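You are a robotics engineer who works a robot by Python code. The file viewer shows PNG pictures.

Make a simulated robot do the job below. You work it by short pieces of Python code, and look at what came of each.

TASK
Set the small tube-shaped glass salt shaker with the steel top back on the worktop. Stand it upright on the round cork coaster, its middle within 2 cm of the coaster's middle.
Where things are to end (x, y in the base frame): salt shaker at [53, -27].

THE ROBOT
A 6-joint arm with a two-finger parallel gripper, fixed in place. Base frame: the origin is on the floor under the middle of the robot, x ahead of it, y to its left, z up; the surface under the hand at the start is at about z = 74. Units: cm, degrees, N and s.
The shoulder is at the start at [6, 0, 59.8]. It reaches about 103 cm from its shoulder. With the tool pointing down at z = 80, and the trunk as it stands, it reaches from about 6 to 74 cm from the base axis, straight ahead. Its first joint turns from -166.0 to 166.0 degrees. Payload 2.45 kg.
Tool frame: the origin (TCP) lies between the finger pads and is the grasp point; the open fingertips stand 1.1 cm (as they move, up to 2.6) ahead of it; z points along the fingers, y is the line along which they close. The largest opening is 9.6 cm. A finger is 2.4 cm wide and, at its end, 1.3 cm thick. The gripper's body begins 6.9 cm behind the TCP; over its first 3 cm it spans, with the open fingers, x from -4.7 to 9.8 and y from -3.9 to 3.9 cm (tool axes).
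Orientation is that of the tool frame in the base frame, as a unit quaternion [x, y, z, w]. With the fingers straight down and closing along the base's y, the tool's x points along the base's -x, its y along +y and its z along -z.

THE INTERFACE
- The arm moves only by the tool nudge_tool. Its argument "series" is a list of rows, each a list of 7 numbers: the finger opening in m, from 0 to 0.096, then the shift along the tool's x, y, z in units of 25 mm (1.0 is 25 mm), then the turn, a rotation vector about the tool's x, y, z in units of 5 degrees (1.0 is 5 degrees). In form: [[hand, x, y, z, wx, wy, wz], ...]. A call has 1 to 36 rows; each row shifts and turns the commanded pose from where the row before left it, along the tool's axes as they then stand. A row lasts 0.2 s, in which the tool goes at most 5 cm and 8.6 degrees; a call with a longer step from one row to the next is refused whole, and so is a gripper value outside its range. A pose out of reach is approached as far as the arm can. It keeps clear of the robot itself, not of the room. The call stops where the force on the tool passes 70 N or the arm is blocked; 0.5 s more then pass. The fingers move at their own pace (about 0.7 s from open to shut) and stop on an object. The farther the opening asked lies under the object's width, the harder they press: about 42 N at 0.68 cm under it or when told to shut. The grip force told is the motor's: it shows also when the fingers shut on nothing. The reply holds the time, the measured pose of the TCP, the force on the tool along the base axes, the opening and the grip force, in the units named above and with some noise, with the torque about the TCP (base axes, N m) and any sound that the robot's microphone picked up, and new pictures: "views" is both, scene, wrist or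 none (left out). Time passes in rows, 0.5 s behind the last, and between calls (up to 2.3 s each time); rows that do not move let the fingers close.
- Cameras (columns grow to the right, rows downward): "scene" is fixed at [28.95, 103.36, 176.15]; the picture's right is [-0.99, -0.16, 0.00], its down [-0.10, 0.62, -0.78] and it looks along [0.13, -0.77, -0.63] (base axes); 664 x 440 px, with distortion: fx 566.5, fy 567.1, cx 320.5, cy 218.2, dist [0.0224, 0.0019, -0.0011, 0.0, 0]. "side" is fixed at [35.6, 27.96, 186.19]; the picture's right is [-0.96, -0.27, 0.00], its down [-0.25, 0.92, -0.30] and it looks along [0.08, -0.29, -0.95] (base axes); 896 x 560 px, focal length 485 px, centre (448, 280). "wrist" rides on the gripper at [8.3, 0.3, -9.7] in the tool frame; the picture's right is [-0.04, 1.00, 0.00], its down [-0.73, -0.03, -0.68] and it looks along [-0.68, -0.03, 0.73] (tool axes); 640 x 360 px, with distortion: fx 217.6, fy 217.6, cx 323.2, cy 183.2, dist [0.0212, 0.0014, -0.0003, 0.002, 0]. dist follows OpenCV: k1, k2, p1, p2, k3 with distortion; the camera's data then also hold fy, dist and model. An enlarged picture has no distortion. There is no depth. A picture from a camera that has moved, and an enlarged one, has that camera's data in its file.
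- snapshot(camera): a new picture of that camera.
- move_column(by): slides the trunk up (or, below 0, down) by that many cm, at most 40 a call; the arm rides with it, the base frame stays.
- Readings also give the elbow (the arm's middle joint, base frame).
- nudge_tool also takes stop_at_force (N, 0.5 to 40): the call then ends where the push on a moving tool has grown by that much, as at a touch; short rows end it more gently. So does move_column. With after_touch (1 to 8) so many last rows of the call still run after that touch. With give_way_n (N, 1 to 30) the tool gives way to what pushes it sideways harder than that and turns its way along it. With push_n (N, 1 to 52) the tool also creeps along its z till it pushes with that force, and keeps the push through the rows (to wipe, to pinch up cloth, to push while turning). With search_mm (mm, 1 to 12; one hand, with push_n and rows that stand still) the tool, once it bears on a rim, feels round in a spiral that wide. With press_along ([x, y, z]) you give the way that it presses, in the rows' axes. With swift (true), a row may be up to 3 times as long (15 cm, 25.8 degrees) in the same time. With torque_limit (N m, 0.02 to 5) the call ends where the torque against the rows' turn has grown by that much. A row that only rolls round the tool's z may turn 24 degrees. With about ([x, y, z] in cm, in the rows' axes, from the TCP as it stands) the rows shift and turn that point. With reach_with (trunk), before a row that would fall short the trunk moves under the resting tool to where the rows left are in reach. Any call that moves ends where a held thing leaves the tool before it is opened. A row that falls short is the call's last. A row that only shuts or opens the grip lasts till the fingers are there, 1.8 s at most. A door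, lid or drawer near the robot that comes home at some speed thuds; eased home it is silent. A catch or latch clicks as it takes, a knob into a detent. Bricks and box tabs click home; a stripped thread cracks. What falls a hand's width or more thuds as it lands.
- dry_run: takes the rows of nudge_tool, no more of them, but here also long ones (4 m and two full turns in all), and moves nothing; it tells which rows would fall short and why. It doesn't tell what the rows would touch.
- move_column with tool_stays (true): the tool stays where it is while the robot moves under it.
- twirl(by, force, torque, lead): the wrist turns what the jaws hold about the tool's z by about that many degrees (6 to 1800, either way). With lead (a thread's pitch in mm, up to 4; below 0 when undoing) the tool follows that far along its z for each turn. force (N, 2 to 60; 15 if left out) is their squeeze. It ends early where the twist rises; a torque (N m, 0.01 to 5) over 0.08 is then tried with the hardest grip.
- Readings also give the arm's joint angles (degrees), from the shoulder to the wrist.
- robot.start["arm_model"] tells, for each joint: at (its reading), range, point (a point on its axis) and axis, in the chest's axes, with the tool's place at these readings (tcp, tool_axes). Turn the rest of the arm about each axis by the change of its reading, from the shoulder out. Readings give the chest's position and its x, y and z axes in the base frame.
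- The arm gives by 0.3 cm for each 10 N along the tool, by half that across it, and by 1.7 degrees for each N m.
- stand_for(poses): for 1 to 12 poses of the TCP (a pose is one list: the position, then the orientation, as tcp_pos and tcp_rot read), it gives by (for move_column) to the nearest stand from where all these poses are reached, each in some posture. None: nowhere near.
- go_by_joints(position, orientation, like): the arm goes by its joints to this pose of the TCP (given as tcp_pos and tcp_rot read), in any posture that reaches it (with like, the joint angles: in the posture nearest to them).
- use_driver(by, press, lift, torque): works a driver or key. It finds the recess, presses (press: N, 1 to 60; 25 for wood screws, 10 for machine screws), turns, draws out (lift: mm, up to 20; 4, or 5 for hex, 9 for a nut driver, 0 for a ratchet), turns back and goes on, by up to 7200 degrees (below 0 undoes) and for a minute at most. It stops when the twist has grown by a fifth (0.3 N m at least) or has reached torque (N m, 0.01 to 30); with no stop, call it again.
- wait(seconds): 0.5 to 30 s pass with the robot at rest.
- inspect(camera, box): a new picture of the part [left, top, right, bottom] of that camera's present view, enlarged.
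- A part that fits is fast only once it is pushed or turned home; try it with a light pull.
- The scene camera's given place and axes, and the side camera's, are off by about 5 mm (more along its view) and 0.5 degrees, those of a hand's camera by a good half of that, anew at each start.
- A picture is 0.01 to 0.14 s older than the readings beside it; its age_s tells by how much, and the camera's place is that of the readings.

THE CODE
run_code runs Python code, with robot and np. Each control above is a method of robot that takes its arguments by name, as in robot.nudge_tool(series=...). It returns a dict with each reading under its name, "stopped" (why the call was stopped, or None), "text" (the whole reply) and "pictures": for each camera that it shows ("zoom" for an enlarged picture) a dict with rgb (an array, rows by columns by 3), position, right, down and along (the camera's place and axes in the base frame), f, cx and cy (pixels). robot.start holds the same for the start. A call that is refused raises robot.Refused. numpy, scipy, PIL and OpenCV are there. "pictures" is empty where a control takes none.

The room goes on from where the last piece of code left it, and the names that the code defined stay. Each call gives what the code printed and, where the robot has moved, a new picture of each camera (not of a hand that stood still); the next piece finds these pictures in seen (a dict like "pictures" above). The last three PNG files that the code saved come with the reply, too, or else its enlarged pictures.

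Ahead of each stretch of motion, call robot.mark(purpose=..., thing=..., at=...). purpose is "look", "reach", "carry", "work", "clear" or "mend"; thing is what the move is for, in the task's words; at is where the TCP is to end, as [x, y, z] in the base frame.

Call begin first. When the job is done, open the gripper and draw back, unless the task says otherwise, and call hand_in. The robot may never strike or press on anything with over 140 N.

Request:
begin()

```text
The code runs in /workdir/runs/start0.
t: 0.0
tcp_pos: [51.22, 33.4, 84.7]
tcp_rot: [0.001, 1.0, 0.0, 0.0]
ft_force: [0.0, -0.4, -0.4]
torque: [-0.02, 0.01, 0.02]
width: 9.63
grasp_force: 0.1
joint angles: [-36.4, 21.4, 0.0, 59.8, 0.0, 98.8, 36.4]
elbow: [21.19, 11.17, 97.2]
trunk travel left (down, up): [-13.3, 1.7]
chest position: [-0.04, 0.09, 59.73]
chest axes: [[1.0, 0.0, -0.0001], [0.0, 1.0, -0.0002], [0.0001, 0.0002, 1.0]]
at 0 s; pictures: scene, wrist, side
```

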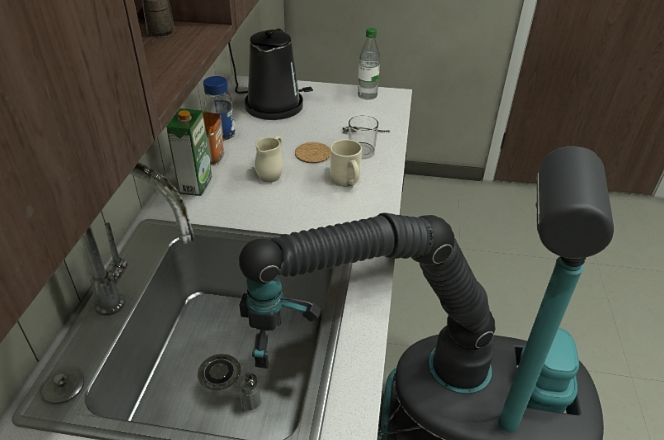

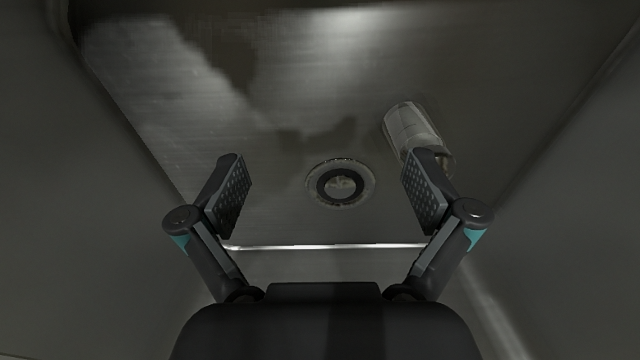

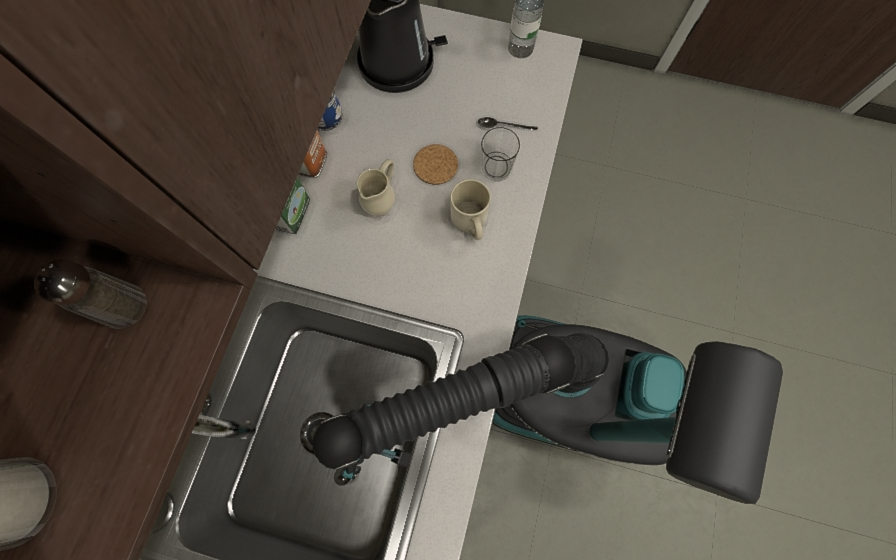

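```python
from PIL import Image
print(robot.start.keys())
print(robot.start['arm_model'])
for k,v in robot.start['pictures'].items():
    print(k,{a:b for a,b in v.items() if a!='rgb'})
z1=robot.inspect(camera='scene',box=[190,320,310,440])
z2=robot.inspect(camera='wrist',box=[350,70,490,210])
z3=robot.inspect(camera='side',box=[290,400,430,520])
for z in (z1,z2,z3): print({a:b for a,b in z['pictures']['zoom'].items() if a!='rgb'}, z['pictures']['zoom']['rgb'].shape)
```

```text
dict_keys(['stopped', 'text', 't', 'tcp_pos', 'tcp_rot', 'ft_force', 'torque', 'width', 'grasp_force', 'joint angles', 'elbow', 'trunk travel left (down, up)', 'chest position', 'chest axes', 'pictures', 'arm_model'])
{'at': [-36.4, 21.38, 0.0, 59.79, 0.0, 98.82, 36.4], 'range': [[-164.0, 164.0], [-84.0, 118.0], [0.0, 0.0], [2.0, 147.0], [-164.0, 164.0], [-115.0, 115.0], [-172.0, 172.0]], 'point': [[6.0, -0.01, -17.49], [6.0, -0.01, 0.01], [9.66, 2.68, 11.63], [21.2, 11.19, 37.29], [30.48, 18.03, 43.13], [51.25, 33.34, 47.15], [51.25, 33.34, 40.15]], 'axis': [[0.0001, 0.0002, -1.0], [-0.5935, 0.8049, 0.0001], [0.0, 0.0, 0.0], [-0.5935, 0.8049, 0.0001], [0.7953, 0.5864, 0.1537], [-0.5934, 0.8049, 0.0001], [0.0002, 0.0002, -1.0]], 'slides': [False, False, False, False, False, False, False], 'tcp': [51.25, 33.35, 24.99], 'tool_axes': [[-1.0, 0.0, -0.0002], [0.0, 1.0, 0.0002], [0.0002, 0.0002, -1.0]]}
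scene {'position': array([ 28.95, 103.36, 176.15]), 'right': array([-0.9866, -0.1632,  0.    ]), 'down': array([-0.1029,  0.6221, -0.7762]), 'along': array([ 0.1267, -0.7658, -0.6305]), 'f': 566.5, 'cx': 320.5, 'cy': 218.2, 'fy': 567.1, 'dist': array([ 0.0224,  0.0019, -0.0011,  0.    ,  0.    ]), 'model': 'radial', 'age_s': 0.037}
wrist {'position': array([43.03, 33.75, 94.4 ]), 'right': array([4.080e-02, 9.992e-01, 1.000e-04]), 'down': array([ 0.7334, -0.03  ,  0.6792]), 'along': array([ 0.6786, -0.0275, -0.734 ]), 'f': 217.6, 'cx': 323.2, 'cy': 183.2, 'fy': 217.6, 'dist': array([ 0.0212,  0.0014, -0.0003,  0.002 ,  0.    ]), 'model': 'radial', 'age_s': 0.04}
side {'position': array([ 35.6 ,  27.96, 186.19]), 'right': array([-0.964 , -0.2659,  0.    ]), 'down': array([-0.2538,  0.9201, -0.2984]), 'along': array([ 0.0793, -0.2876, -0.9545]), 'f': 485.1, 'cx': 448.0, 'cy': 280.0, 'age_s': 0.036}
{'position': array([ 28.95, 103.36, 176.15]), 'right': array([-0.9866, -0.1632,  0.    ]), 'down': array([-0.1029,  0.6221, -0.7762]), 'along': array([ 0.1267, -0.7658, -0.6305]), 'f': 2088.6, 'cx': 591.4, 'cy': -374.7, 'age_s': 0.037} (441, 664, 3)
{'position': array([43.03, 33.75, 94.4 ]), 'right': array([4.080e-02, 9.992e-01, 1.000e-04]), 'down': array([ 0.7334, -0.03  ,  0.6792]), 'along': array([ 0.6786, -0.0275, -0.734 ]), 'f': 560.4, 'cx': 74.8, 'cy': 289.3, 'age_s': 0.04} (358, 640, 3)
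{'position': array([ 35.6 ,  27.96, 186.19]), 'right': array([-0.964 , -0.2659,  0.    ]), 'down': array([-0.2538,  0.9201, -0.2984]), 'along': array([ 0.0793, -0.2876, -0.9545]), 'f': 2263.6, 'cx': 858.7, 'cy': -560.0, 'age_s': 0.036} (560, 896, 3)
at 0 s; pictures: 002_zoom.png, 003_zoom.png, 004_zoom.png
```

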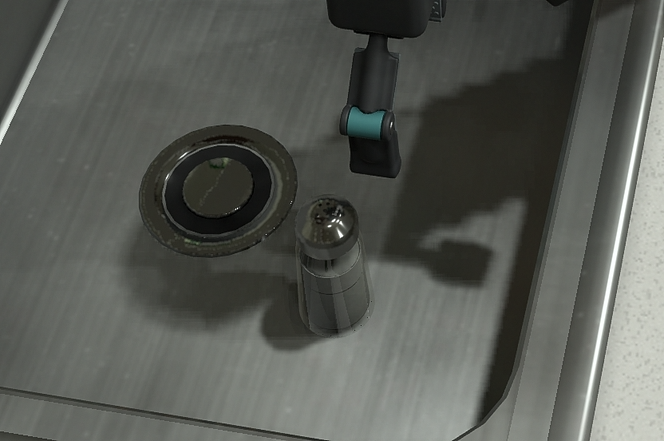

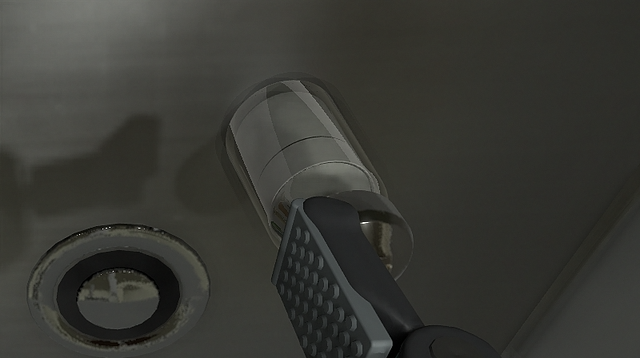

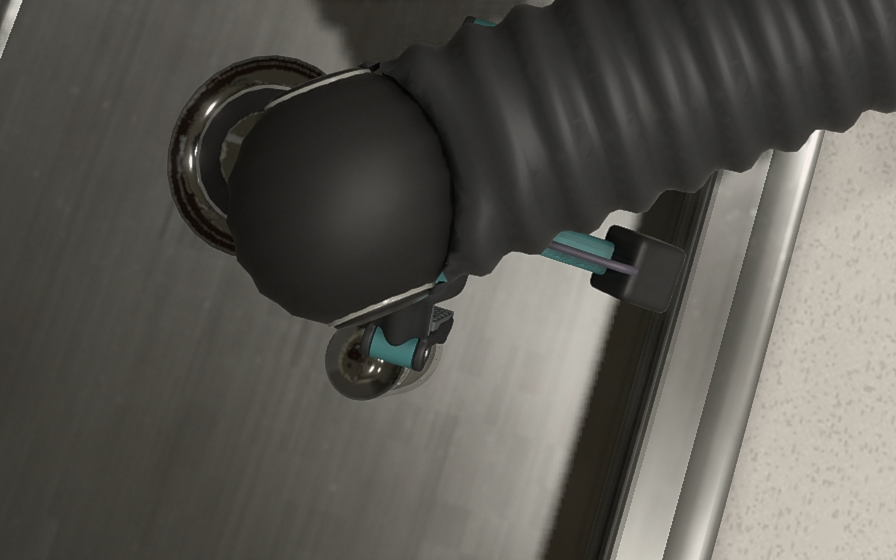

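```python
import cv2
from scipy.spatial.transform import Rotation as R
def ray(c,u,v):
    if 'dist' in c:
        K=np.array([[c['f'],0,c['cx']],[0,c.get('fy',c['f']),c['cy']],[0,0,1]])
        x,y=cv2.undistortPoints(np.array([[[u,v]]],float),K,np.array(c['dist']))[0,0]
    else: x,y=(u-c['cx'])/c['f'],(v-c['cy'])/c['f']
    d=c['along']+x*c['right']+y*c['down']
    return np.array(c['position']),d/np.linalg.norm(d)
def tri(*rs):
    A=np.zeros((3,3));b=np.zeros(3)
    for o,d in rs:
        M=np.eye(3)-np.outer(d,d);A+=M;b+=M@o
    p=np.linalg.solve(A,b)
    return p.round(2),[round(float(np.linalg.norm(np.cross(p-o,d))),2) for o,d in rs]
def onz(c,u,v,z):
    o,d=ray(c,u,v);return (o+d*(z-o[2])/d[2]).round(2)
def proj(c,p):
    q=np.array(p)-c['position'];x=q@c['right']/(q@c['along']);y=q@c['down']/(q@c['along'])
    if 'dist' in c:
        k1,k2,p1,p2,k3=c['dist'];r=x*x+y*y;s=1+k1*r+k2*r*r
        x,y=x*s+2*p1*x*y+p2*(r+2*x*x),y*s+p1*(r+2*y*y)+2*p2*x*y
    return np.array([c['f']*x+c['cx'],c.get('fy',c['f'])*y+c['cy']]).round(1)
a,b,c=[z['pictures']['zoom'] for z in (z1,z2,z3)]
P=robot.start['pictures']
print('top',tri(ray(a,326,208),ray(c,358,358)))
print('cap',tri(ray(a,327,224),ray(c,365,361),ray(b,362,240)))
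print('bottom',tri(ray(a,337,311),ray(b,280,125)))
print('drain',tri(ray(a,218,189),ray(b,118,294)))
z4=robot.inspect(camera='scene',box=[240,100,400,210])
z5=robot.inspect(camera='side',box=[340,100,560,250])
z6=robot.inspect(camera='scene',box=[220,360,280,420])
```

```text
top (array([53.31, 41.57, 84.58]), [0.2, 0.2])
cap (array([53.28, 41.48, 82.32]), [0.39, 0.53, 0.48])
bottom (array([53.35, 41.17, 74.44]), [0.08, 0.08])
drain (array([61.96, 34.94, 74.71]), [0.29, 0.29])
at 0 s; pictures: 005_zoom.png, 006_zoom.png, 007_zoom.png
```

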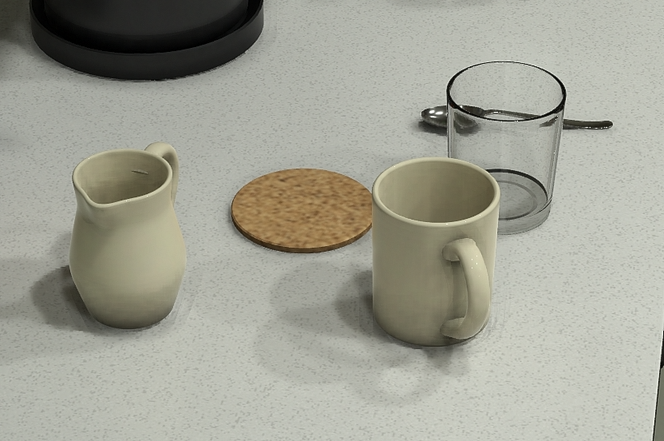

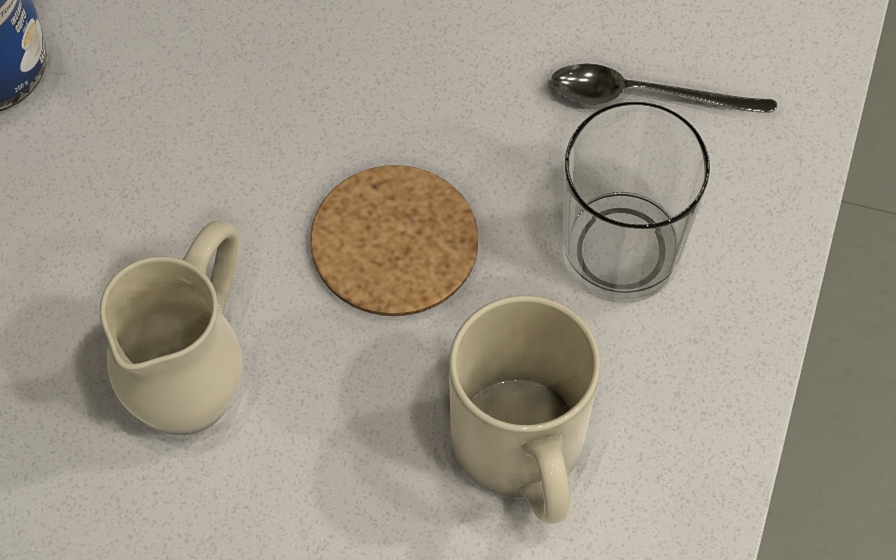

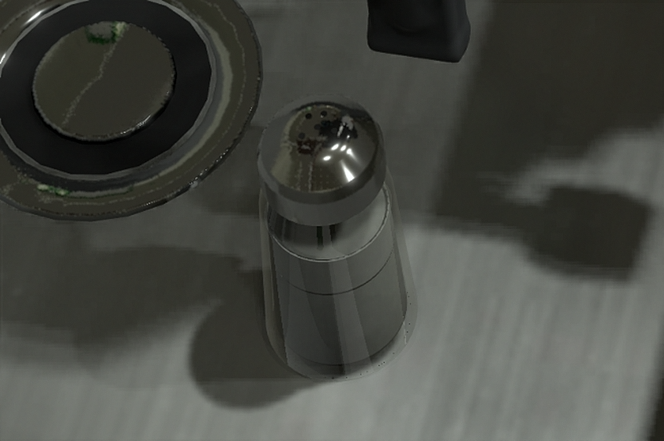

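```python
d,e,f6=[z['pictures']['zoom'] for z in (z4,z5,z6)]
print('coaster',tri(ray(d,305,207),ray(e,394.5,238.5)))
print('mug rim',tri(ray(d,436,191),ray(e,525,363)))
print('glass rim',tri(ray(d,506,90),ray(e,637,164)))
print('jug rim',tri(ray(d,122,176),ray(e,160,310)))
print('spoon end',tri(ray(d,611,124),ray(e,775,105)))
print('tap tip',tri(ray(P['scene'],187,240),ray(P['side'],250,430)))
for z in (89,90,91):
    print(z,'coaster',onz(d,305,207,z),onz(e,394.5,238.5,z))
    print('sink corners',[onz(P['side'],*p,z) for p in [(463,332),(440,345),(268,302),(385,550)]])
print('upper cab', tri(ray(P['scene'],155,140),ray(P['side'],247,288)))
z7=robot.inspect(camera='side',box=[10,230,190,350])
z8=robot.inspect(camera='scene',box=[100,0,300,140])
z9=robot.inspect(camera='scene',box=[60,140,400,440])
```

```text
coaster (array([ 52.46, -24.56,  93.65]), [0.38, 0.38])
mug rim (array([ 42.5 , -14.64, 102.01]), [0.34, 0.34])
glass rim (array([ 39.64, -27.63, 101.99]), [0.4, 0.4])
jug rim (array([ 61.42, -12.19, 102.69]), [0.24, 0.24])
spoon end (array([ 33.04, -39.63,  93.12]), [0.47, 0.47])
tap tip (array([ 63.33,  35.38, 112.36]), [0.08, 0.08])
89 coaster [ 53.38 -31.72  89.  ] [ 53.71 -27.19  89.  ]
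sink corners [array([37.8 ,  8.53, 89.  ]), array([41.58, 12.33, 89.  ]), array([78.32, 13.18, 89.  ]), array([41.08, 50.43, 89.  ])]
90 coaster [ 53.1  -30.17  90.  ] [ 53.52 -26.62  90.  ]
sink corners [array([37.77,  8.73, 90.  ]), array([41.52, 12.49, 90.  ]), array([77.88, 13.33, 90.  ]), array([41.03, 50.2 , 90.  ])]
91 coaster [ 52.82 -28.62  91.  ] [ 53.34 -26.06  91.  ]
sink corners [array([37.75,  8.93, 91.  ]), array([41.46, 12.65, 91.  ]), array([77.44, 13.48, 91.  ]), array([40.97, 49.97, 91.  ])]
upper cab (array([ 72.  ,  17.03, 119.1 ]), [2.95, 2.95])
at 0 s; pictures: 008_zoom.png, 009_zoom.png, 010_zoom.png
```

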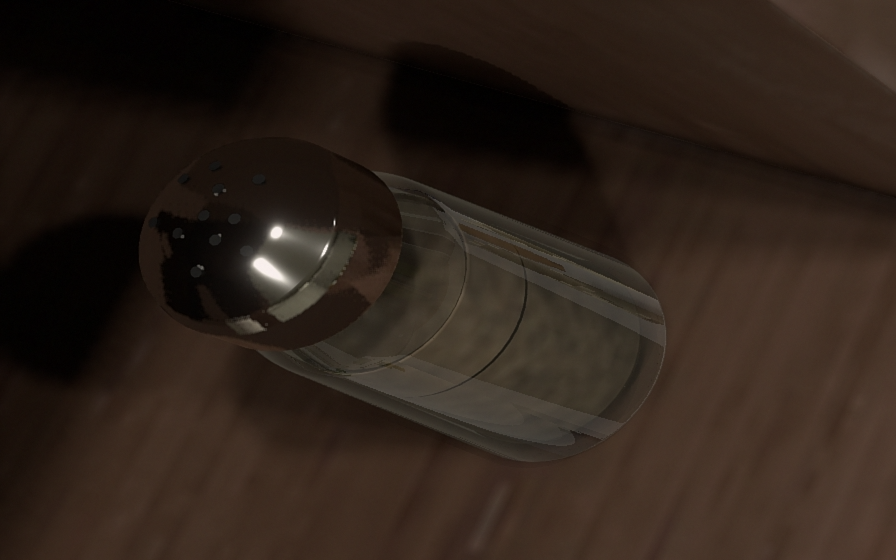

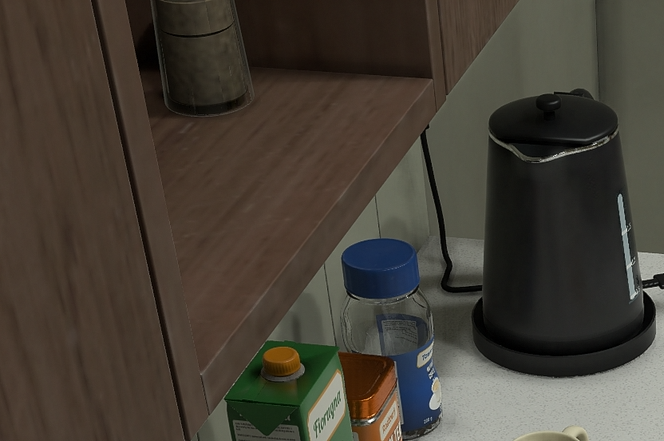

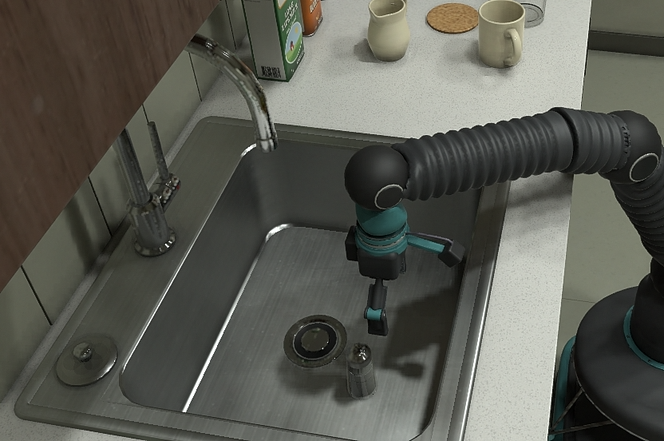

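```python
S,D=P['scene'],P['side']
print('far corner',tri(ray(S,412,90),ray(D,582,40)))
print('cab corner',tri(ray(S,231,30),ray(D,252,277)))
for z in (91,92,93):
    print(z,'edge side',[onz(D,*p,z) for p in [(582,40),(518,315),(461,558)]],'scene',[onz(S,*p,z) for p in [(412,90),(394,270),(377,438)]])
    print('  inner rim',onz(c,718,178,z),onz(c,607,558,z))
print('elbow px',proj(S,[21.19,11.17,97.2]),proj(D,[21.19,11.17,97.2]))
print('wrist px',proj(S,[51.22,33.4,106.9]),proj(D,[51.22,33.4,106.9]))
za=robot.inspect(camera='scene',box=[330,190,510,350])
zb=robot.inspect(camera='side',box=[420,300,640,440])
zc=robot.inspect(camera='scene',box=[220,225,360,375])
```

```text
far corner (array([ 27.91, -66.21,  93.21]), [0.62, 0.62])
cab corner (array([ 56.94,  19.53, 142.99]), [0.02, 0.02])
91 edge side [array([ 28.35, -68.34,  91.  ]), array([27.98,  2.64, 91.  ]), array([27.82, 47.63, 91.  ])] scene [array([ 27.25, -70.94,  91.  ]), array([27.66, 14.72, 91.  ]), array([27.92, 53.82, 91.  ])]
  inner rim [40.71 30.58 91.  ] [40.88 44.93 91.  ]
92 edge side [array([ 28.43, -67.33,  92.  ]), array([28.06,  2.91, 92.  ]), array([27.9 , 47.42, 92.  ])] scene [array([ 27.27, -68.89,  92.  ]), array([27.67, 15.76, 92.  ]), array([27.94, 54.4 , 92.  ])]
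  inner rim [40.66 30.55 92.  ] [40.83 44.75 92.  ]
93 edge side [array([ 28.51, -66.32,  93.  ]), array([28.14,  3.18, 93.  ]), array([27.98, 47.22, 93.  ])] scene [array([ 27.29, -66.85,  93.  ]), array([27.69, 16.8 , 93.  ]), array([27.95, 54.98, 93.  ])]
  inner rim [40.6  30.52 93.  ] [40.77 44.57 93.  ]
elbow px [428.3 240.7] [548.5 360.8]
wrist px [260.7 263.2] [341.8 439. ]
at 0 s; pictures: 011_zoom.png, 012_zoom.png, 013_zoom.png
```

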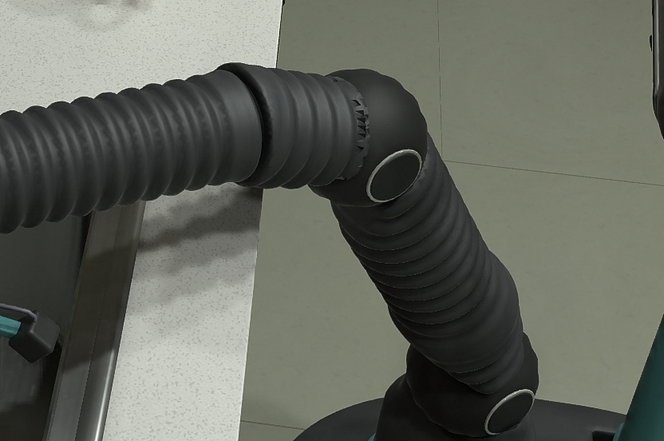

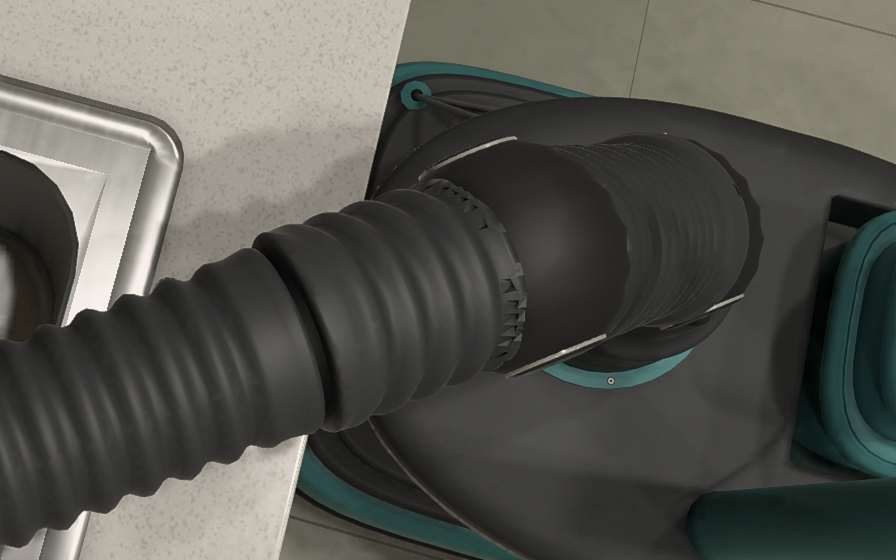

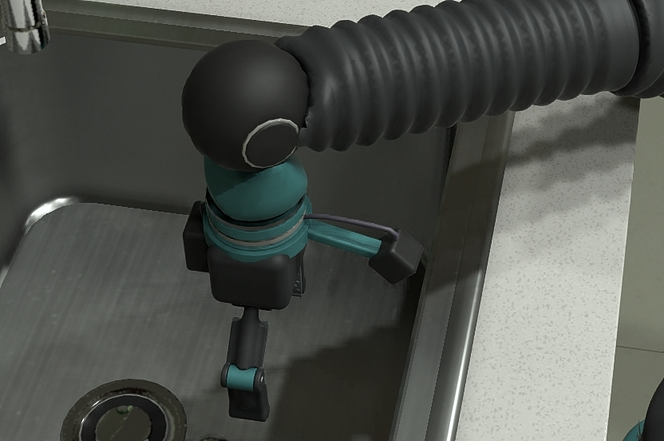

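```python
def Rt(phi,th):
    # fingers lean by th toward azimuth phi, camera on the trailing side
    return R.from_euler('z',phi,degrees=True)*R.from_euler('y',180-th,degrees=True)
print(Rt(0,0).as_quat(),Rt(60,22).as_matrix().round(2))
def arm(p,Rm,zs=59.75):
    w=np.array(p)-22.16*Rm.as_matrix()[:,2]
    s=np.array([5.96,0.08,zs]);v=w-s;r=np.hypot(v[0],v[1]);h=v[2];d=np.hypot(r,h);u=np.array([v[0]/r,v[1]/r,0])
    if d>80.39: return None,d,w,None
    A=np.arccos((41.79**2+d*d-38.61**2)/(2*41.79*d));al=np.arctan2(h,r)+A
    e=s+41.79*(np.cos(al)*u+np.array([0,0,np.sin(al)]))
    q=w-e;be=np.arctan2(q[2],q@u)-np.radians(6.0)
    f0=w-38.4*(np.cos(be)*u+np.array([0,0,np.sin(be)]))
    return e,d,w,f0
def dtop(p): # distance to worktop slab (no sink hole)
    return np.hypot(max(27.8-p[0],0),max(p[2]-92.6,0))
def armclear(p,Rm):
    e,d,w,f0=arm(p,Rm)
    if e is None: return d,None,None
    cl=min(dtop(f0+(w-f0)*t)-4.6 for t in np.linspace(0,1,30))
    return round(d,1),round(dtop(e)-5.6,1),round(cl,1)
CAM=np.array([[x,y,z] for (x,z) in [(9.5,-8.6),(11.3,-10.5),(7.1,-10.8),(8.9,-12.7)] for y in (-1.4,2.0)])
def camclear_sink(p,Rm):
    q=np.array(p)+Rm.apply(CAM)
    return round(min(np.hypot(max(x-41.3,0),max(z-92.6,0)) for x,y,z in q),1)
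for th in (0,15,20,22,25):
    print(th,'grasp',armclear([53.3,41.4,80.2],Rt(60,th)),camclear_sink([53.3,41.4,80.2],Rt(60,th)),
      'place',armclear([53,-27,98.5],Rt(-22,th))[0],'gap',armclear([52,-14,106],Rt(-12,th))[0],'over',armclear([53,-27,102],Rt(-22,th))[0],
      'camz',(np.array([53,-27,98.5])+Rt(-22,th).apply(CAM))[:,2].min().round(1))
print('near wall +y',onz(a,0,390,92),onz(a,420,438,92))
print('jug handle',tri(ray(d,165,148),ray(e,222,228)),'mug handle',tri(ray(d,470,250),ray(e,553,460)))
print('wall foot wrist',[onz(P['wrist'],u,v,74) for u,v in [(100,10),(350,5),(560,5),(230,247),(420,245),(520,180),(150,150)]])
```

```text
[0.000000e+00 1.000000e+00 0.000000e+00 6.123234e-17] [[-0.46 -0.87  0.19]
 [-0.8   0.5   0.32]
 [-0.37  0.   -0.93]]
0 grasp (np.float64(75.9), np.float64(-2.9), np.float64(0.3)) 4.6 place 81.58502374823458 gap 83.65318941917278 over 84.23025644030771 camz 107.1
15 grasp (np.float64(71.1), np.float64(2.7), np.float64(3.9)) 3.5 place 77.3 gap 79.9 over 80.1 camz 104.3
20 grasp (np.float64(69.3), np.float64(4.3), np.float64(3.8)) 3.2 place 75.7 gap 78.4 over 78.5 camz 103.3
22 grasp (np.float64(68.6), np.float64(4.9), np.float64(3.5)) 3.1 place 75.1 gap 77.8 over 77.9 camz 102.9
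25 grasp (np.float64(67.6), np.float64(5.7), np.float64(3.1)) 2.9 place 74.1 gap 76.9 over 76.9 camz 102.3
near wall +y [62.84 58.11 92.  ] [44.08 57.31 92.  ]
jug handle (array([ 60.25, -18.52, 101.04]), [0.25, 0.25]) mug handle (array([ 39.84, -10.29, 100.83]), [0.32, 0.32])
wall foot wrist [array([44.22, 17.53, 74.  ]), array([44.5 , 35.61, 74.  ]), array([45.39, 50.41, 74.  ]), array([76.37, 16.11, 74.  ]), array([77.  , 48.97, 74.  ]), array([62.35, 57.25, 74.  ]), array([56.1 , 13.98, 74.  ])]
at 0 s; pictures: none, as the robot has not moved
```

```python
cmd=[np.array([51.22,33.4,84.7]),R.from_quat([0.001,1,0,0])]
def rows_for(poses,ws,start=None):
    p,Q=start or cmd;out=[]
    if np.isscalar(ws): ws=[ws]*len(poses)
    for (p2,Q2),w in zip(poses,ws):
        dd=Q.inv().apply(np.array(p2)-p)/2.5;rv=np.degrees((Q.inv()*Q2).as_rotvec())/5
        out.append([float(w)]+[float(x) for x in dd]+[float(x) for x in rv]);p,Q=np.array(p2),Q2
    return out
def ss(t): t=np.clip(t,0,1);return t*t*(3-2*t)
FING=np.array([[x,s*y,z] for x in (-1.2,0,1.2) for s in(-1,1) for (y,z) in [(4.8,1.1),(6.1,1.1),(4.8,-1),(6.3,-1),(4.8,-2.8),(7.2,-3)]])
def dcyl(q,c,r,ztop):
    return np.hypot(np.maximum(np.hypot(q[:,0]-c[0],q[:,1]-c[1])-r,0),np.maximum(q[:,2]-ztop,0)).min()
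TH=20;PHI=62
G=np.array([53.3,41.4,80.2]);QG=Rt(PHI,TH)
PRE=G-6.5*QG.as_matrix()[:,2]
N=14;path=[]
for i in range(1,N+1):
    t=i/N
    p=cmd[0].copy()
    p[:2]+=(PRE[:2]-cmd[0][:2])*ss((t-0.15)/0.85)
    p[2]+=(PRE[2]-cmd[0][2])*ss(t)+1.6*np.sin(np.pi*t)**2
    Q=Rt(PHI*ss(t),TH*ss((t-0.2)/0.8))
    path.append((p,Q))
    print(p.round(1),armclear(p,Q),camclear_sink(p,Q),round(dcyl(p+Q.apply(FING),G,1.9,84.4),1))
rows=rows_for(path,0.096)
print(max(np.linalg.norm(r[4:])*5 for r in rows))
print(robot.dry_run(series=rows)['text'])
```

```text
[51.2 33.4 84.8] (np.float64(73.4), np.float64(2.4), np.float64(5.0)) 0.9 0.2
[51.2 33.4 85.1] (np.float64(73.6), np.float64(2.3), np.float64(5.0)) 1.1 0.3
[51.2 33.5 85.5] (np.float64(73.9), np.float64(2.1), np.float64(5.0)) 1.5 0.5
[51.3 33.8 86. ] (np.float64(74.2), np.float64(2.0), np.float64(5.0)) 1.9 0.8
[51.4 34.3 86.5] (np.float64(74.4), np.float64(2.1), np.float64(5.1)) 2.1 1.4
[51.5 34.9 86.9] (np.float64(74.4), np.float64(2.4), np.float64(5.3)) 2.2 1.9
[51.6 35.6 87.1] (np.float64(74.2), np.float64(2.8), np.float64(5.6)) 2.0 2.2
[51.7 36.4 87.2] (np.float64(73.9), np.float64(3.4), np.float64(5.9)) 1.8 2.4
[51.9 37.1 87.1] (np.float64(73.4), np.float64(3.9), np.float64(6.2)) 1.6 2.7
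[52.  37.8 87. ] (np.float64(72.9), np.float64(4.4), np.float64(6.4)) 1.8 2.8
[52.1 38.5 86.7] (np.float64(72.4), np.float64(4.7), np.float64(6.5)) 1.5 3.0
[52.2 39.  86.5] (np.float64(72.0), np.float64(4.9), np.float64(6.5)) 1.9 3.1
[52.2 39.3 86.4] (np.float64(71.8), np.float64(5.0), np.float64(6.5)) 2.3 3.2
[52.3 39.4 86.3] (np.float64(71.7), np.float64(5.0), np.float64(6.4)) 2.5 3.2
7.09179352814439
every row is in reach
at 0 s; pictures: scene, wrist, side
```

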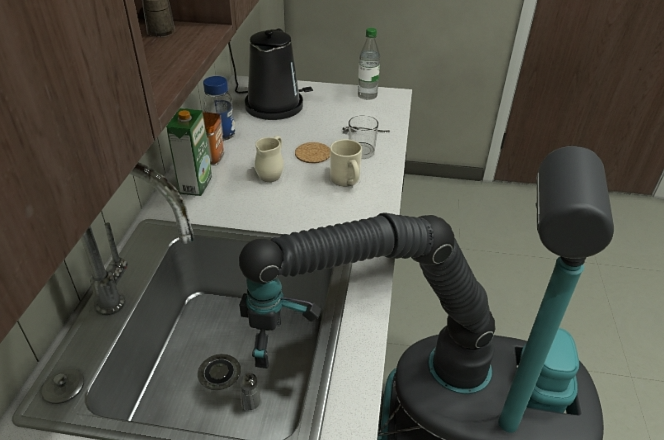

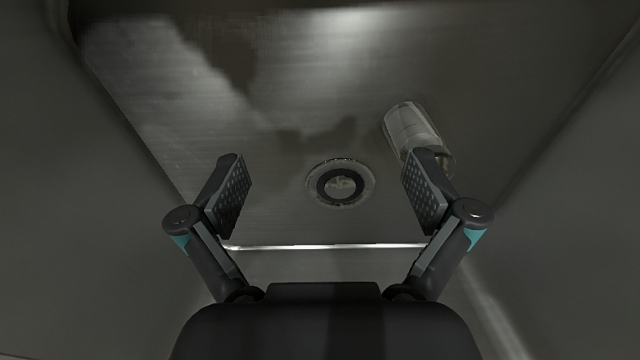

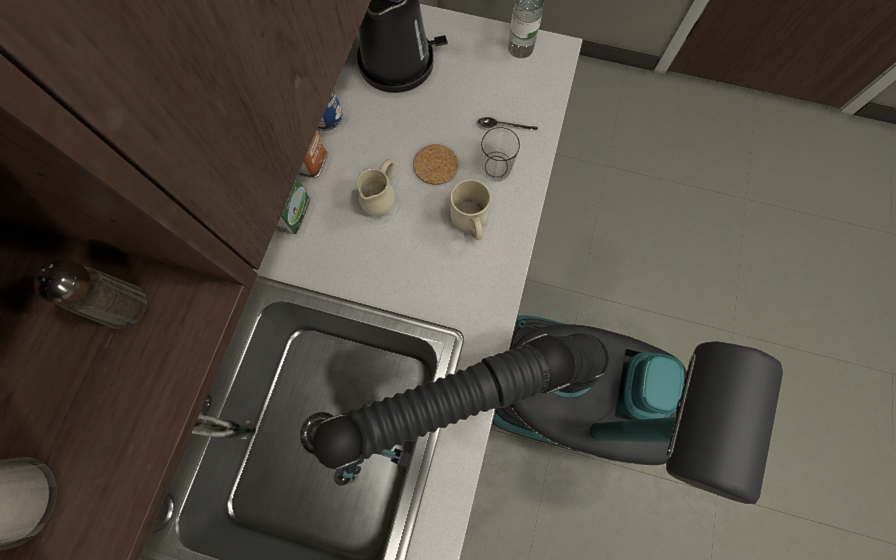

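```python
path=[]
for i in range(1,N+1):
    t=i/N
    p=cmd[0].copy()
    p[:2]+=(PRE[:2]-cmd[0][:2])*ss((t-0.15)/0.85)
    p[2]+=(PRE[2]+1.0-cmd[0][2])*ss(t/0.45)-1.0*ss((t-0.55)/0.45)
    path.append((p,Rt(PHI*ss(t),TH*ss((t-0.18)/0.82))))
def go(path,ws,**k):
    r=robot.nudge_tool(series=rows_for(path,ws),**k)
    print(r['text'])
    if r['stopped'] is None: cmd[0],cmd[1]=np.array(path[-1][0]),path[-1][1]
    print('cmd',cmd[0].round(2),'rot err',np.degrees((cmd[1].inv()*R.from_quat(r['tcp_rot'])).magnitude()).round(2))
    return r
robot.mark(purpose='reach',thing='salt shaker',at=G.tolist())
r=go(path,0.096)
```

```text
t: 3.1
tcp_pos: [52.31, 39.32, 86.34]
tcp_rot: [-0.508, 0.843, 0.089, 0.148]
ft_force: [-0.6, -0.4, 0.5]
torque: [-0.01, 0.0, 0.02]
width: 9.63
grasp_force: 0.1
joint angles: [-37.4, 17.3, 0.0, 65.3, 8.4, 79.2, -25.0]
elbow: [18.83, 9.53, 98.2]
joints allow a turn about the tool's z of: [190.0, -140.0]
trunk travel left (down, up): [-13.3, 1.7]
chest position: [-0.04, 0.09, 59.73]
chest axes: [[1.0, 0.0, 0.0], [0.0, 1.0, -0.0002], [0.0, 0.0002, 1.0]]
cmd [52.26 39.44 86.31] rot err 0.17
at 3 s; pictures: scene, wrist, side
```

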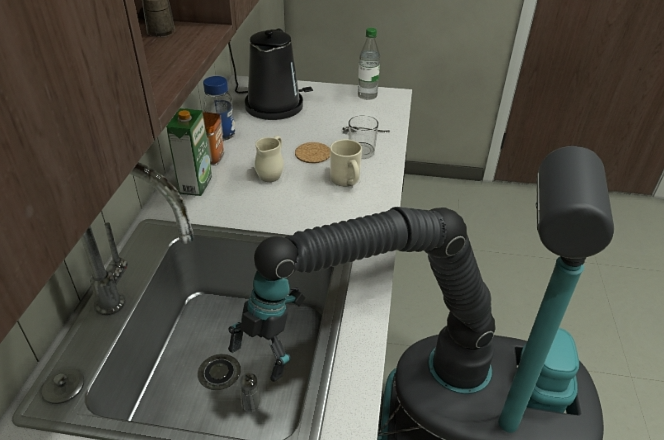

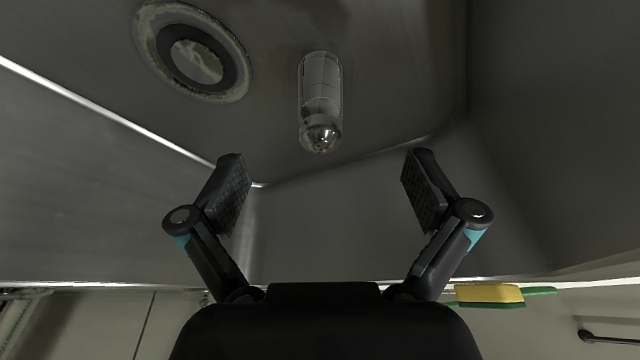

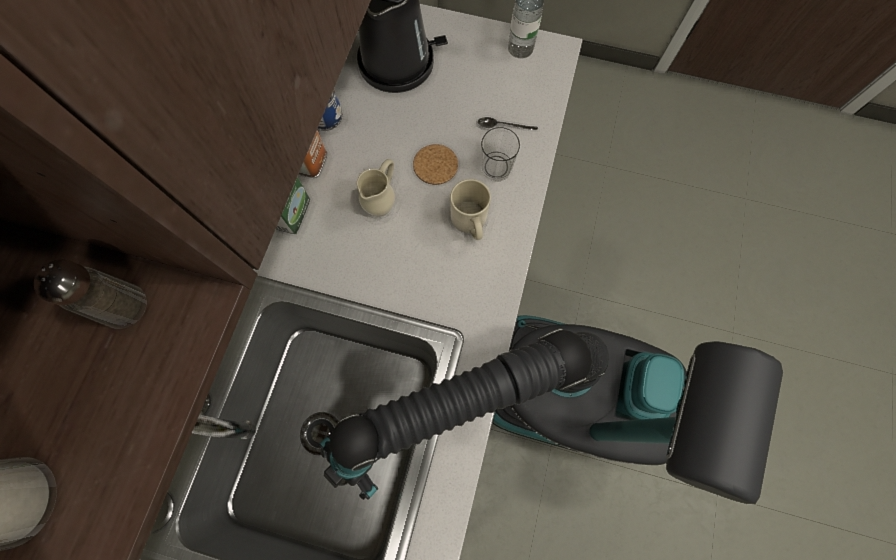

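```python
W1=seen['wrist']
zw=robot.inspect(camera='wrist',box=[260,40,380,165])['pictures']['zoom']
zs=robot.inspect(camera='scene',box=[215,325,305,420])['pictures']['zoom']
def circ(c_,ctr,rad,z):
    return np.array([proj(c_,[ctr[0]+rad*np.cos(t),ctr[1]+rad*np.sin(t),z]) for t in np.linspace(0,2*np.pi,40)])
def overlay(c_,curves,name):
    im=np.clip(c_['rgb'].astype(float)*1.6,0,255).astype(np.uint8).copy()
    for cv in curves: cv2.polylines(im,[np.round(cv).astype(np.int32)],False,(255,0,0),1)
    Image.fromarray(im).save(name)
for c_,n in ((zw,'ow.png'),(zs,'os.png'),(b,'ob.png')):
    overlay(c_,[circ(c_,G,2.1,74.1),circ(c_,G,1.8,82),circ(c_,G,0.2,84.3)],n)
```

```text
at 3 s; pictures: ow.png, os.png, ob.png
```

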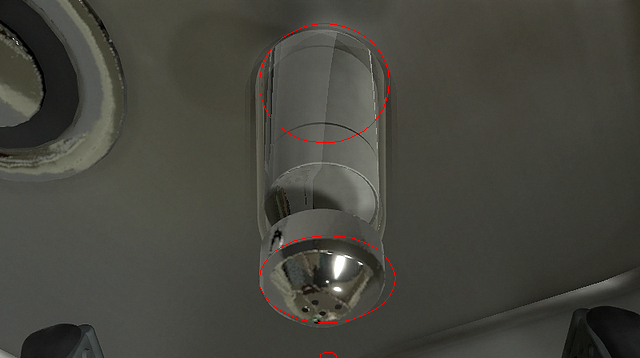

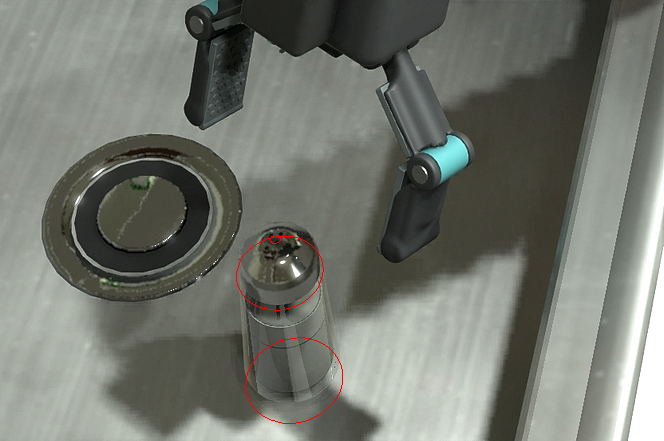

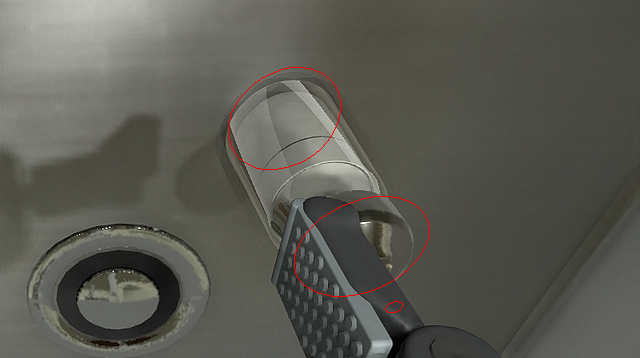

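```python
def hline(c_,u,v):
    o,d_=ray(c_,u,v);return o[:2],np.arctan2(d_[1],d_[0])
def bis(c_,p1,p2):
    o,a1=hline(c_,*p1);_,a2=hline(c_,*p2);return o,(a1+a2)/2,abs(a1-a2)/2
def isect(l1,l2):
    (o1,a1,h1),(o2,a2,h2)=l1,l2
    t=np.linalg.solve(np.array([[np.cos(a1),-np.cos(a2)],[np.sin(a1),-np.sin(a2)]]),o2-o1)
    return (o1+t[0]*np.array([np.cos(a1),np.sin(a1)])).round(2),t[0]*np.sin(h1)*2,t[1]*np.sin(h2)*2
l1=bis(zw,(251,100),(394,100));l2=bis(b,(220,160),(349,103))
print('body',isect(l1,l2),np.degrees([l1[1],l2[1]]))
l1c=bis(zw,(260,272),(384,272));print('cap az',np.degrees(l1c[1]),np.degrees(l1c[2]))
print('body up',np.degrees(bis(zw,(257,195),(389,195))[1:]))
print('top',tri(ray(zw,320,315),ray(zs,280,243)),tri(ray(zw,320,315),ray(c,358,358)))
print('drain',tri(ray(W1,196,61),ray(P['wrist'],340,186)))
for z in (74,74.3,74.6): print('bottom near edge',onz(zw,323,25,z))
for xy,zt in (((53.45,41.3),83.2),):
  for c_,n in ((zw,'ow.png'),(zs,'os.png'),(b,'ob.png')):
    overlay(c_,[circ(c_,xy,2.15,74.6),circ(c_,xy,1.7,zt-1.3),circ(c_,xy,1.7,zt-2.5),circ(c_,xy,0.2,zt)],n)
```

```text
body (array([53.04, 40.84]), np.float64(4.294340752812733), np.float64(4.5560443462286)) [60.12956885 35.32607361]
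cap az 59.8273836683396 7.108589372372615
body up [60.04519235  8.1320456 ]
top (array([53.27, 40.93, 83.36]), [0.03, 0.03]) (array([53.84, 41.89, 82.55]), [0.03, 0.03])
drain (array([62.88, 35.16, 73.54]), [0.03, 0.03])
bottom near edge [52.32 39.67 74.  ]
bottom near edge [52.23 39.52 74.3 ]
bottom near edge [52.14 39.36 74.6 ]
at 3 s; pictures: ow.png, os.png, ob.png
```

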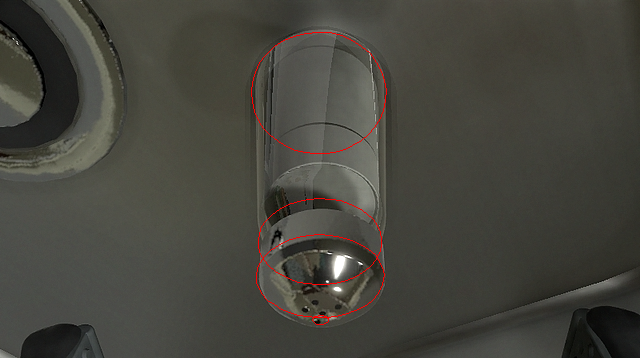

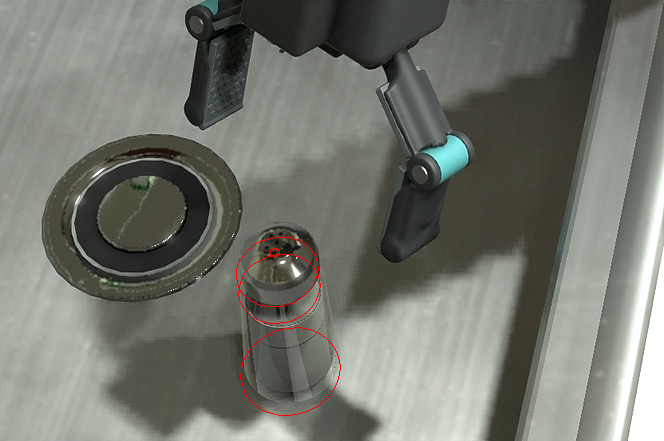

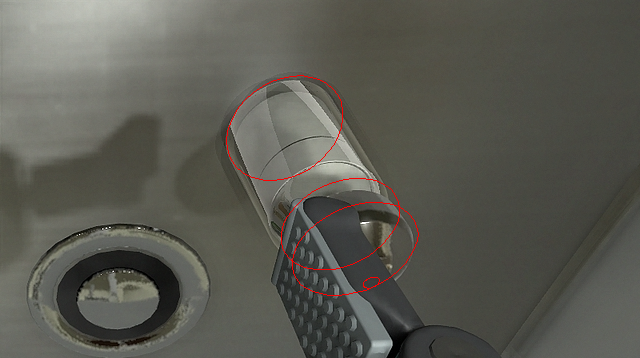

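```python
G=np.array([53.3,41.2,79.7])
print(armclear(G,QG),camclear_sink(G,QG))
n=8;p0=cmd[0].copy()
path=[(p0+(G-p0)*ss(i/n),QG) for i in range(1,n+1)]
ws=[0.096,0.09,0.085,0.08,0.075,0.07,0.07,0.07]
path+=[(G,QG)]*3;ws+=[0.035]*3
robot.mark(purpose='reach',thing='salt shaker',at=G.tolist())
r=go(path,ws)
```

```text
(np.float64(69.0), np.float64(4.2), np.float64(3.3)) 3.6
t: 6.3
tcp_pos: [53.24, 41.24, 79.67]
tcp_rot: [-0.509, 0.843, 0.09, 0.147]
ft_force: [-0.1, -0.7, 0.9]
mean force: [0.11, -0.08, 0.35]
torque: [0.0, -0.01, -0.01]
width: 3.88
grasp_force: 15.9
joint angles: [-38.2, 18.9, 0.0, 72.9, 8.5, 70.1, -25.6]
elbow: [19.62, 10.55, 97.85]
joints allow a turn about the tool's z of: [190.0, -140.0]
trunk travel left (down, up): [-13.3, 1.7]
chest position: [-0.04, 0.09, 59.73]
chest axes: [[1.0, 0.0, 0.0], [0.0, 1.0, -0.0002], [0.0, 0.0002, 1.0]]
cmd [53.3 41.2 79.7] rot err 0.33
at 6 s; pictures: scene, wrist, side
```

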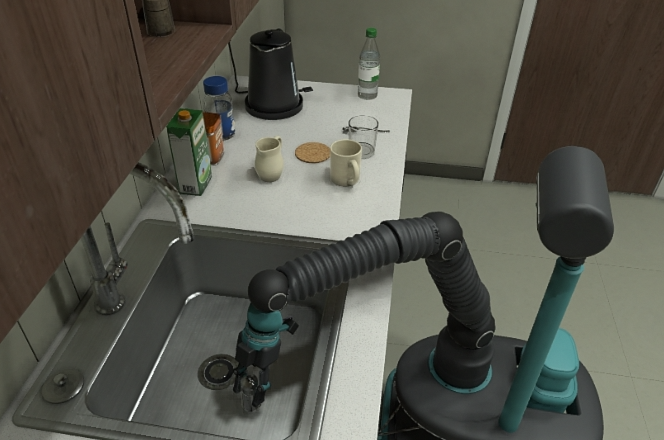

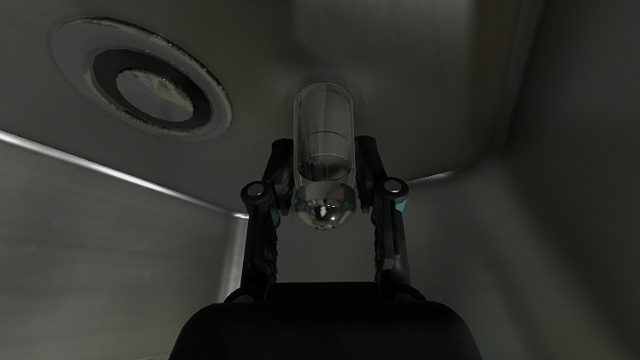

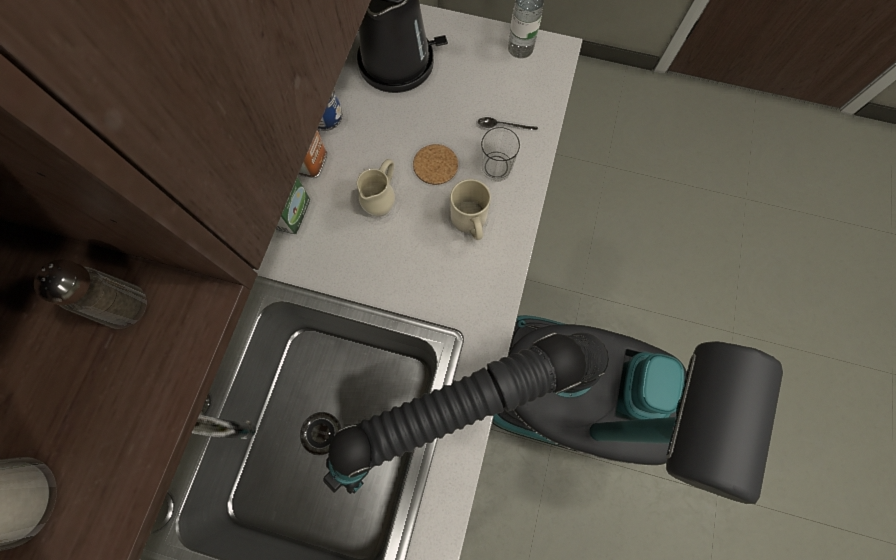

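```python
from scipy.interpolate import CubicSpline, PchipInterpolator
WP=np.array([[53.3,41.2,79.7,62],[53.2,40.9,84,61],[52.7,38.5,92,55],[51.7,29,101,41],[51,12,106,19],[51.4,-4,107,-1],[52,-14,106.3,-12],[52.6,-22.5,104.3,-19.5],[53,-26.8,101.8,-22]])
s=np.r_[0,np.cumsum(np.linalg.norm(np.diff(WP[:,:3],axis=0),axis=1))]
sp=PchipInterpolator(s,WP)
n=34
v=np.minimum(1,np.minimum((np.arange(n)+0.6)/6,(n-np.arange(n)-0.4)/9));u=np.cumsum(v)/v.sum()*s[-1]
path=[(sp(x)[:3],Rt(sp(x)[3],TH)) for x in u]
OBS=[((42.7,-15.3),4.2,102),((61.6,-12.8),4.3,102.5),((39.7,-28.4),4.1,102),((60.3,-19),1,101.5),((39.9,-10.5),1,101)]
HAND=np.vstack([CAM,[[x,y,z] for x in(-1.2,1.2) for y,z in[(3.4,2.3),(-3.4,2.3),(5,-1.8),(-5,-1.8)]]])
for p,Q in path:
    sh=np.array([[p[0]+2.1*np.cos(t),p[1]+2.1*np.sin(t),p[2]-5.8] for t in np.linspace(0,6.28,16)])
    hq=p+Q.apply(HAND)
    print(p.round(1),[float(x) for x in armclear(p,Q)],camclear_sink(p,Q),'shaker',round(min(dcyl(sh,*o) for o in OBS),1),'hand',round(min(dcyl(hq,*o) for o in OBS),1))
rows=rows_for(path,0.035)
print(max(np.linalg.norm(r_[1:4])*2.5 for r_ in rows),max(np.linalg.norm(r_[4:])*5 for r_ in rows))
print(robot.dry_run(series=rows)['text'])
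```

```text
[53.3 41.2 80. ] [69.2, 4.2, 3.6] 3.6 shaker 48.3 hand 38.3
[53.3 41.2 80.9] [69.7, 4.2, 4.5] 3.5 shaker 48.2 hand 38.3
[53.3 41.1 82.2] [70.4, 4.1, 5.0] 3.4 shaker 48.1 hand 38.2
[53.2 40.9 84.1] [71.4, 4.0, 5.4] 3.3 shaker 48.0 hand 38.0
[53.1 40.5 86.4] [72.7, 3.9, 5.9] 2.9 shaker 47.6 hand 37.7
[52.9 39.6 89.3] [74.0, 3.7, 6.4] 3.6 shaker 46.8 hand 37.0
[52.7 38.5 92.1] [75.2, 3.6, 6.8] 5.2 shaker 45.6 hand 36.0
[52.5 36.8 94.6] [76.1, 3.5, 7.2] 7.2 shaker 44.1 hand 34.6
[52.2 34.6 97. ] [76.8, 3.6, 7.6] 9.4 shaker 41.9 hand 32.8
[51.9 32.1 99.1] [77.3, 3.9, 8.1] 11.4 shaker 39.5 hand 30.9
[ 51.7  29.4 100.8] [77.6, 4.3, 8.6] 13.0 shaker 37.0 hand 29.1
[ 51.6  26.8 102. ] [77.7, 4.8, 9.2] 14.3 shaker 34.4 hand 27.4
[ 51.4  23.9 103.2] [77.7, 5.4, 9.8] 15.4 shaker 31.7 hand 25.6
[ 51.2  20.9 104.2] [77.8, 6.0, 10.5] 16.4 shaker 28.8 hand 23.8
[ 51.1  17.7 105. ] [77.7, 6.6, 11.1] 17.2 shaker 25.9 hand 22.1
[ 51.   14.6 105.6] [77.7, 7.1, 11.6] 17.9 shaker 23.0 hand 20.5
[ 51.   11.5 106. ] [77.6, 7.6, 12.1] 18.3 shaker 20.1 hand 18.1
[ 51.    8.4 106.3] [77.5, 8.0, 12.4] 18.6 shaker 17.4 hand 15.6
[ 51.1   5.3 106.6] [77.6, 8.1, 12.5] 18.8 shaker 14.6 hand 13.0
[ 51.2   2.2 106.8] [77.7, 8.0, 12.4] 19.0 shaker 11.9 hand 10.4
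[ 51.3  -0.9 107. ] [77.8, 7.7, 12.2] 19.2 shaker 9.3 hand 8.0
[ 51.4  -4.1 107. ] [78.0, 7.3, 11.9] 19.2 shaker 7.1 hand 6.2
[ 51.6  -7.2 106.9] [78.2, 6.8, 11.4] 19.1 shaker 5.1 hand 5.1
[ 51.7 -10.3 106.7] [78.4, 6.1, 10.8] 18.9 shaker 3.8 hand 4.7
[ 52.  -13.4 106.4] [78.6, 5.3, 10.1] 18.6 shaker 3.2 hand 3.8
[ 52.2 -16.3 106. ] [78.8, 4.5, 9.2] 18.2 shaker 3.2 hand 3.0
[ 52.3 -18.9 105.4] [78.9, 3.8, 8.6] 17.6 shaker 4.0 hand 3.2
[ 52.5 -21.1 104.8] [79.0, 3.4, 8.1] 17.0 shaker 5.0 hand 4.2
[ 52.6 -22.9 104.1] [79.0, 3.1, 7.8] 16.4 shaker 5.5 hand 4.0
[ 52.8 -24.3 103.4] [78.8, 3.1, 7.7] 15.7 shaker 6.2 hand 4.4
[ 52.9 -25.4 102.8] [78.6, 3.2, 7.8] 15.0 shaker 6.7 hand 4.9
[ 52.9 -26.2 102.3] [78.5, 3.3, 7.9] 14.5 shaker 7.2 hand 5.1
[ 53.  -26.6 101.9] [78.3, 3.4, 7.9] 14.2 shaker 7.2 hand 4.8
[ 53.  -26.8 101.8] [78.3, 3.4, 7.9] 14.0 shaker 7.2 hand 4.7
3.313622041667995 3.9808623475222853
every row is in reach
at 6 s; pictures: scene, wrist, side
```

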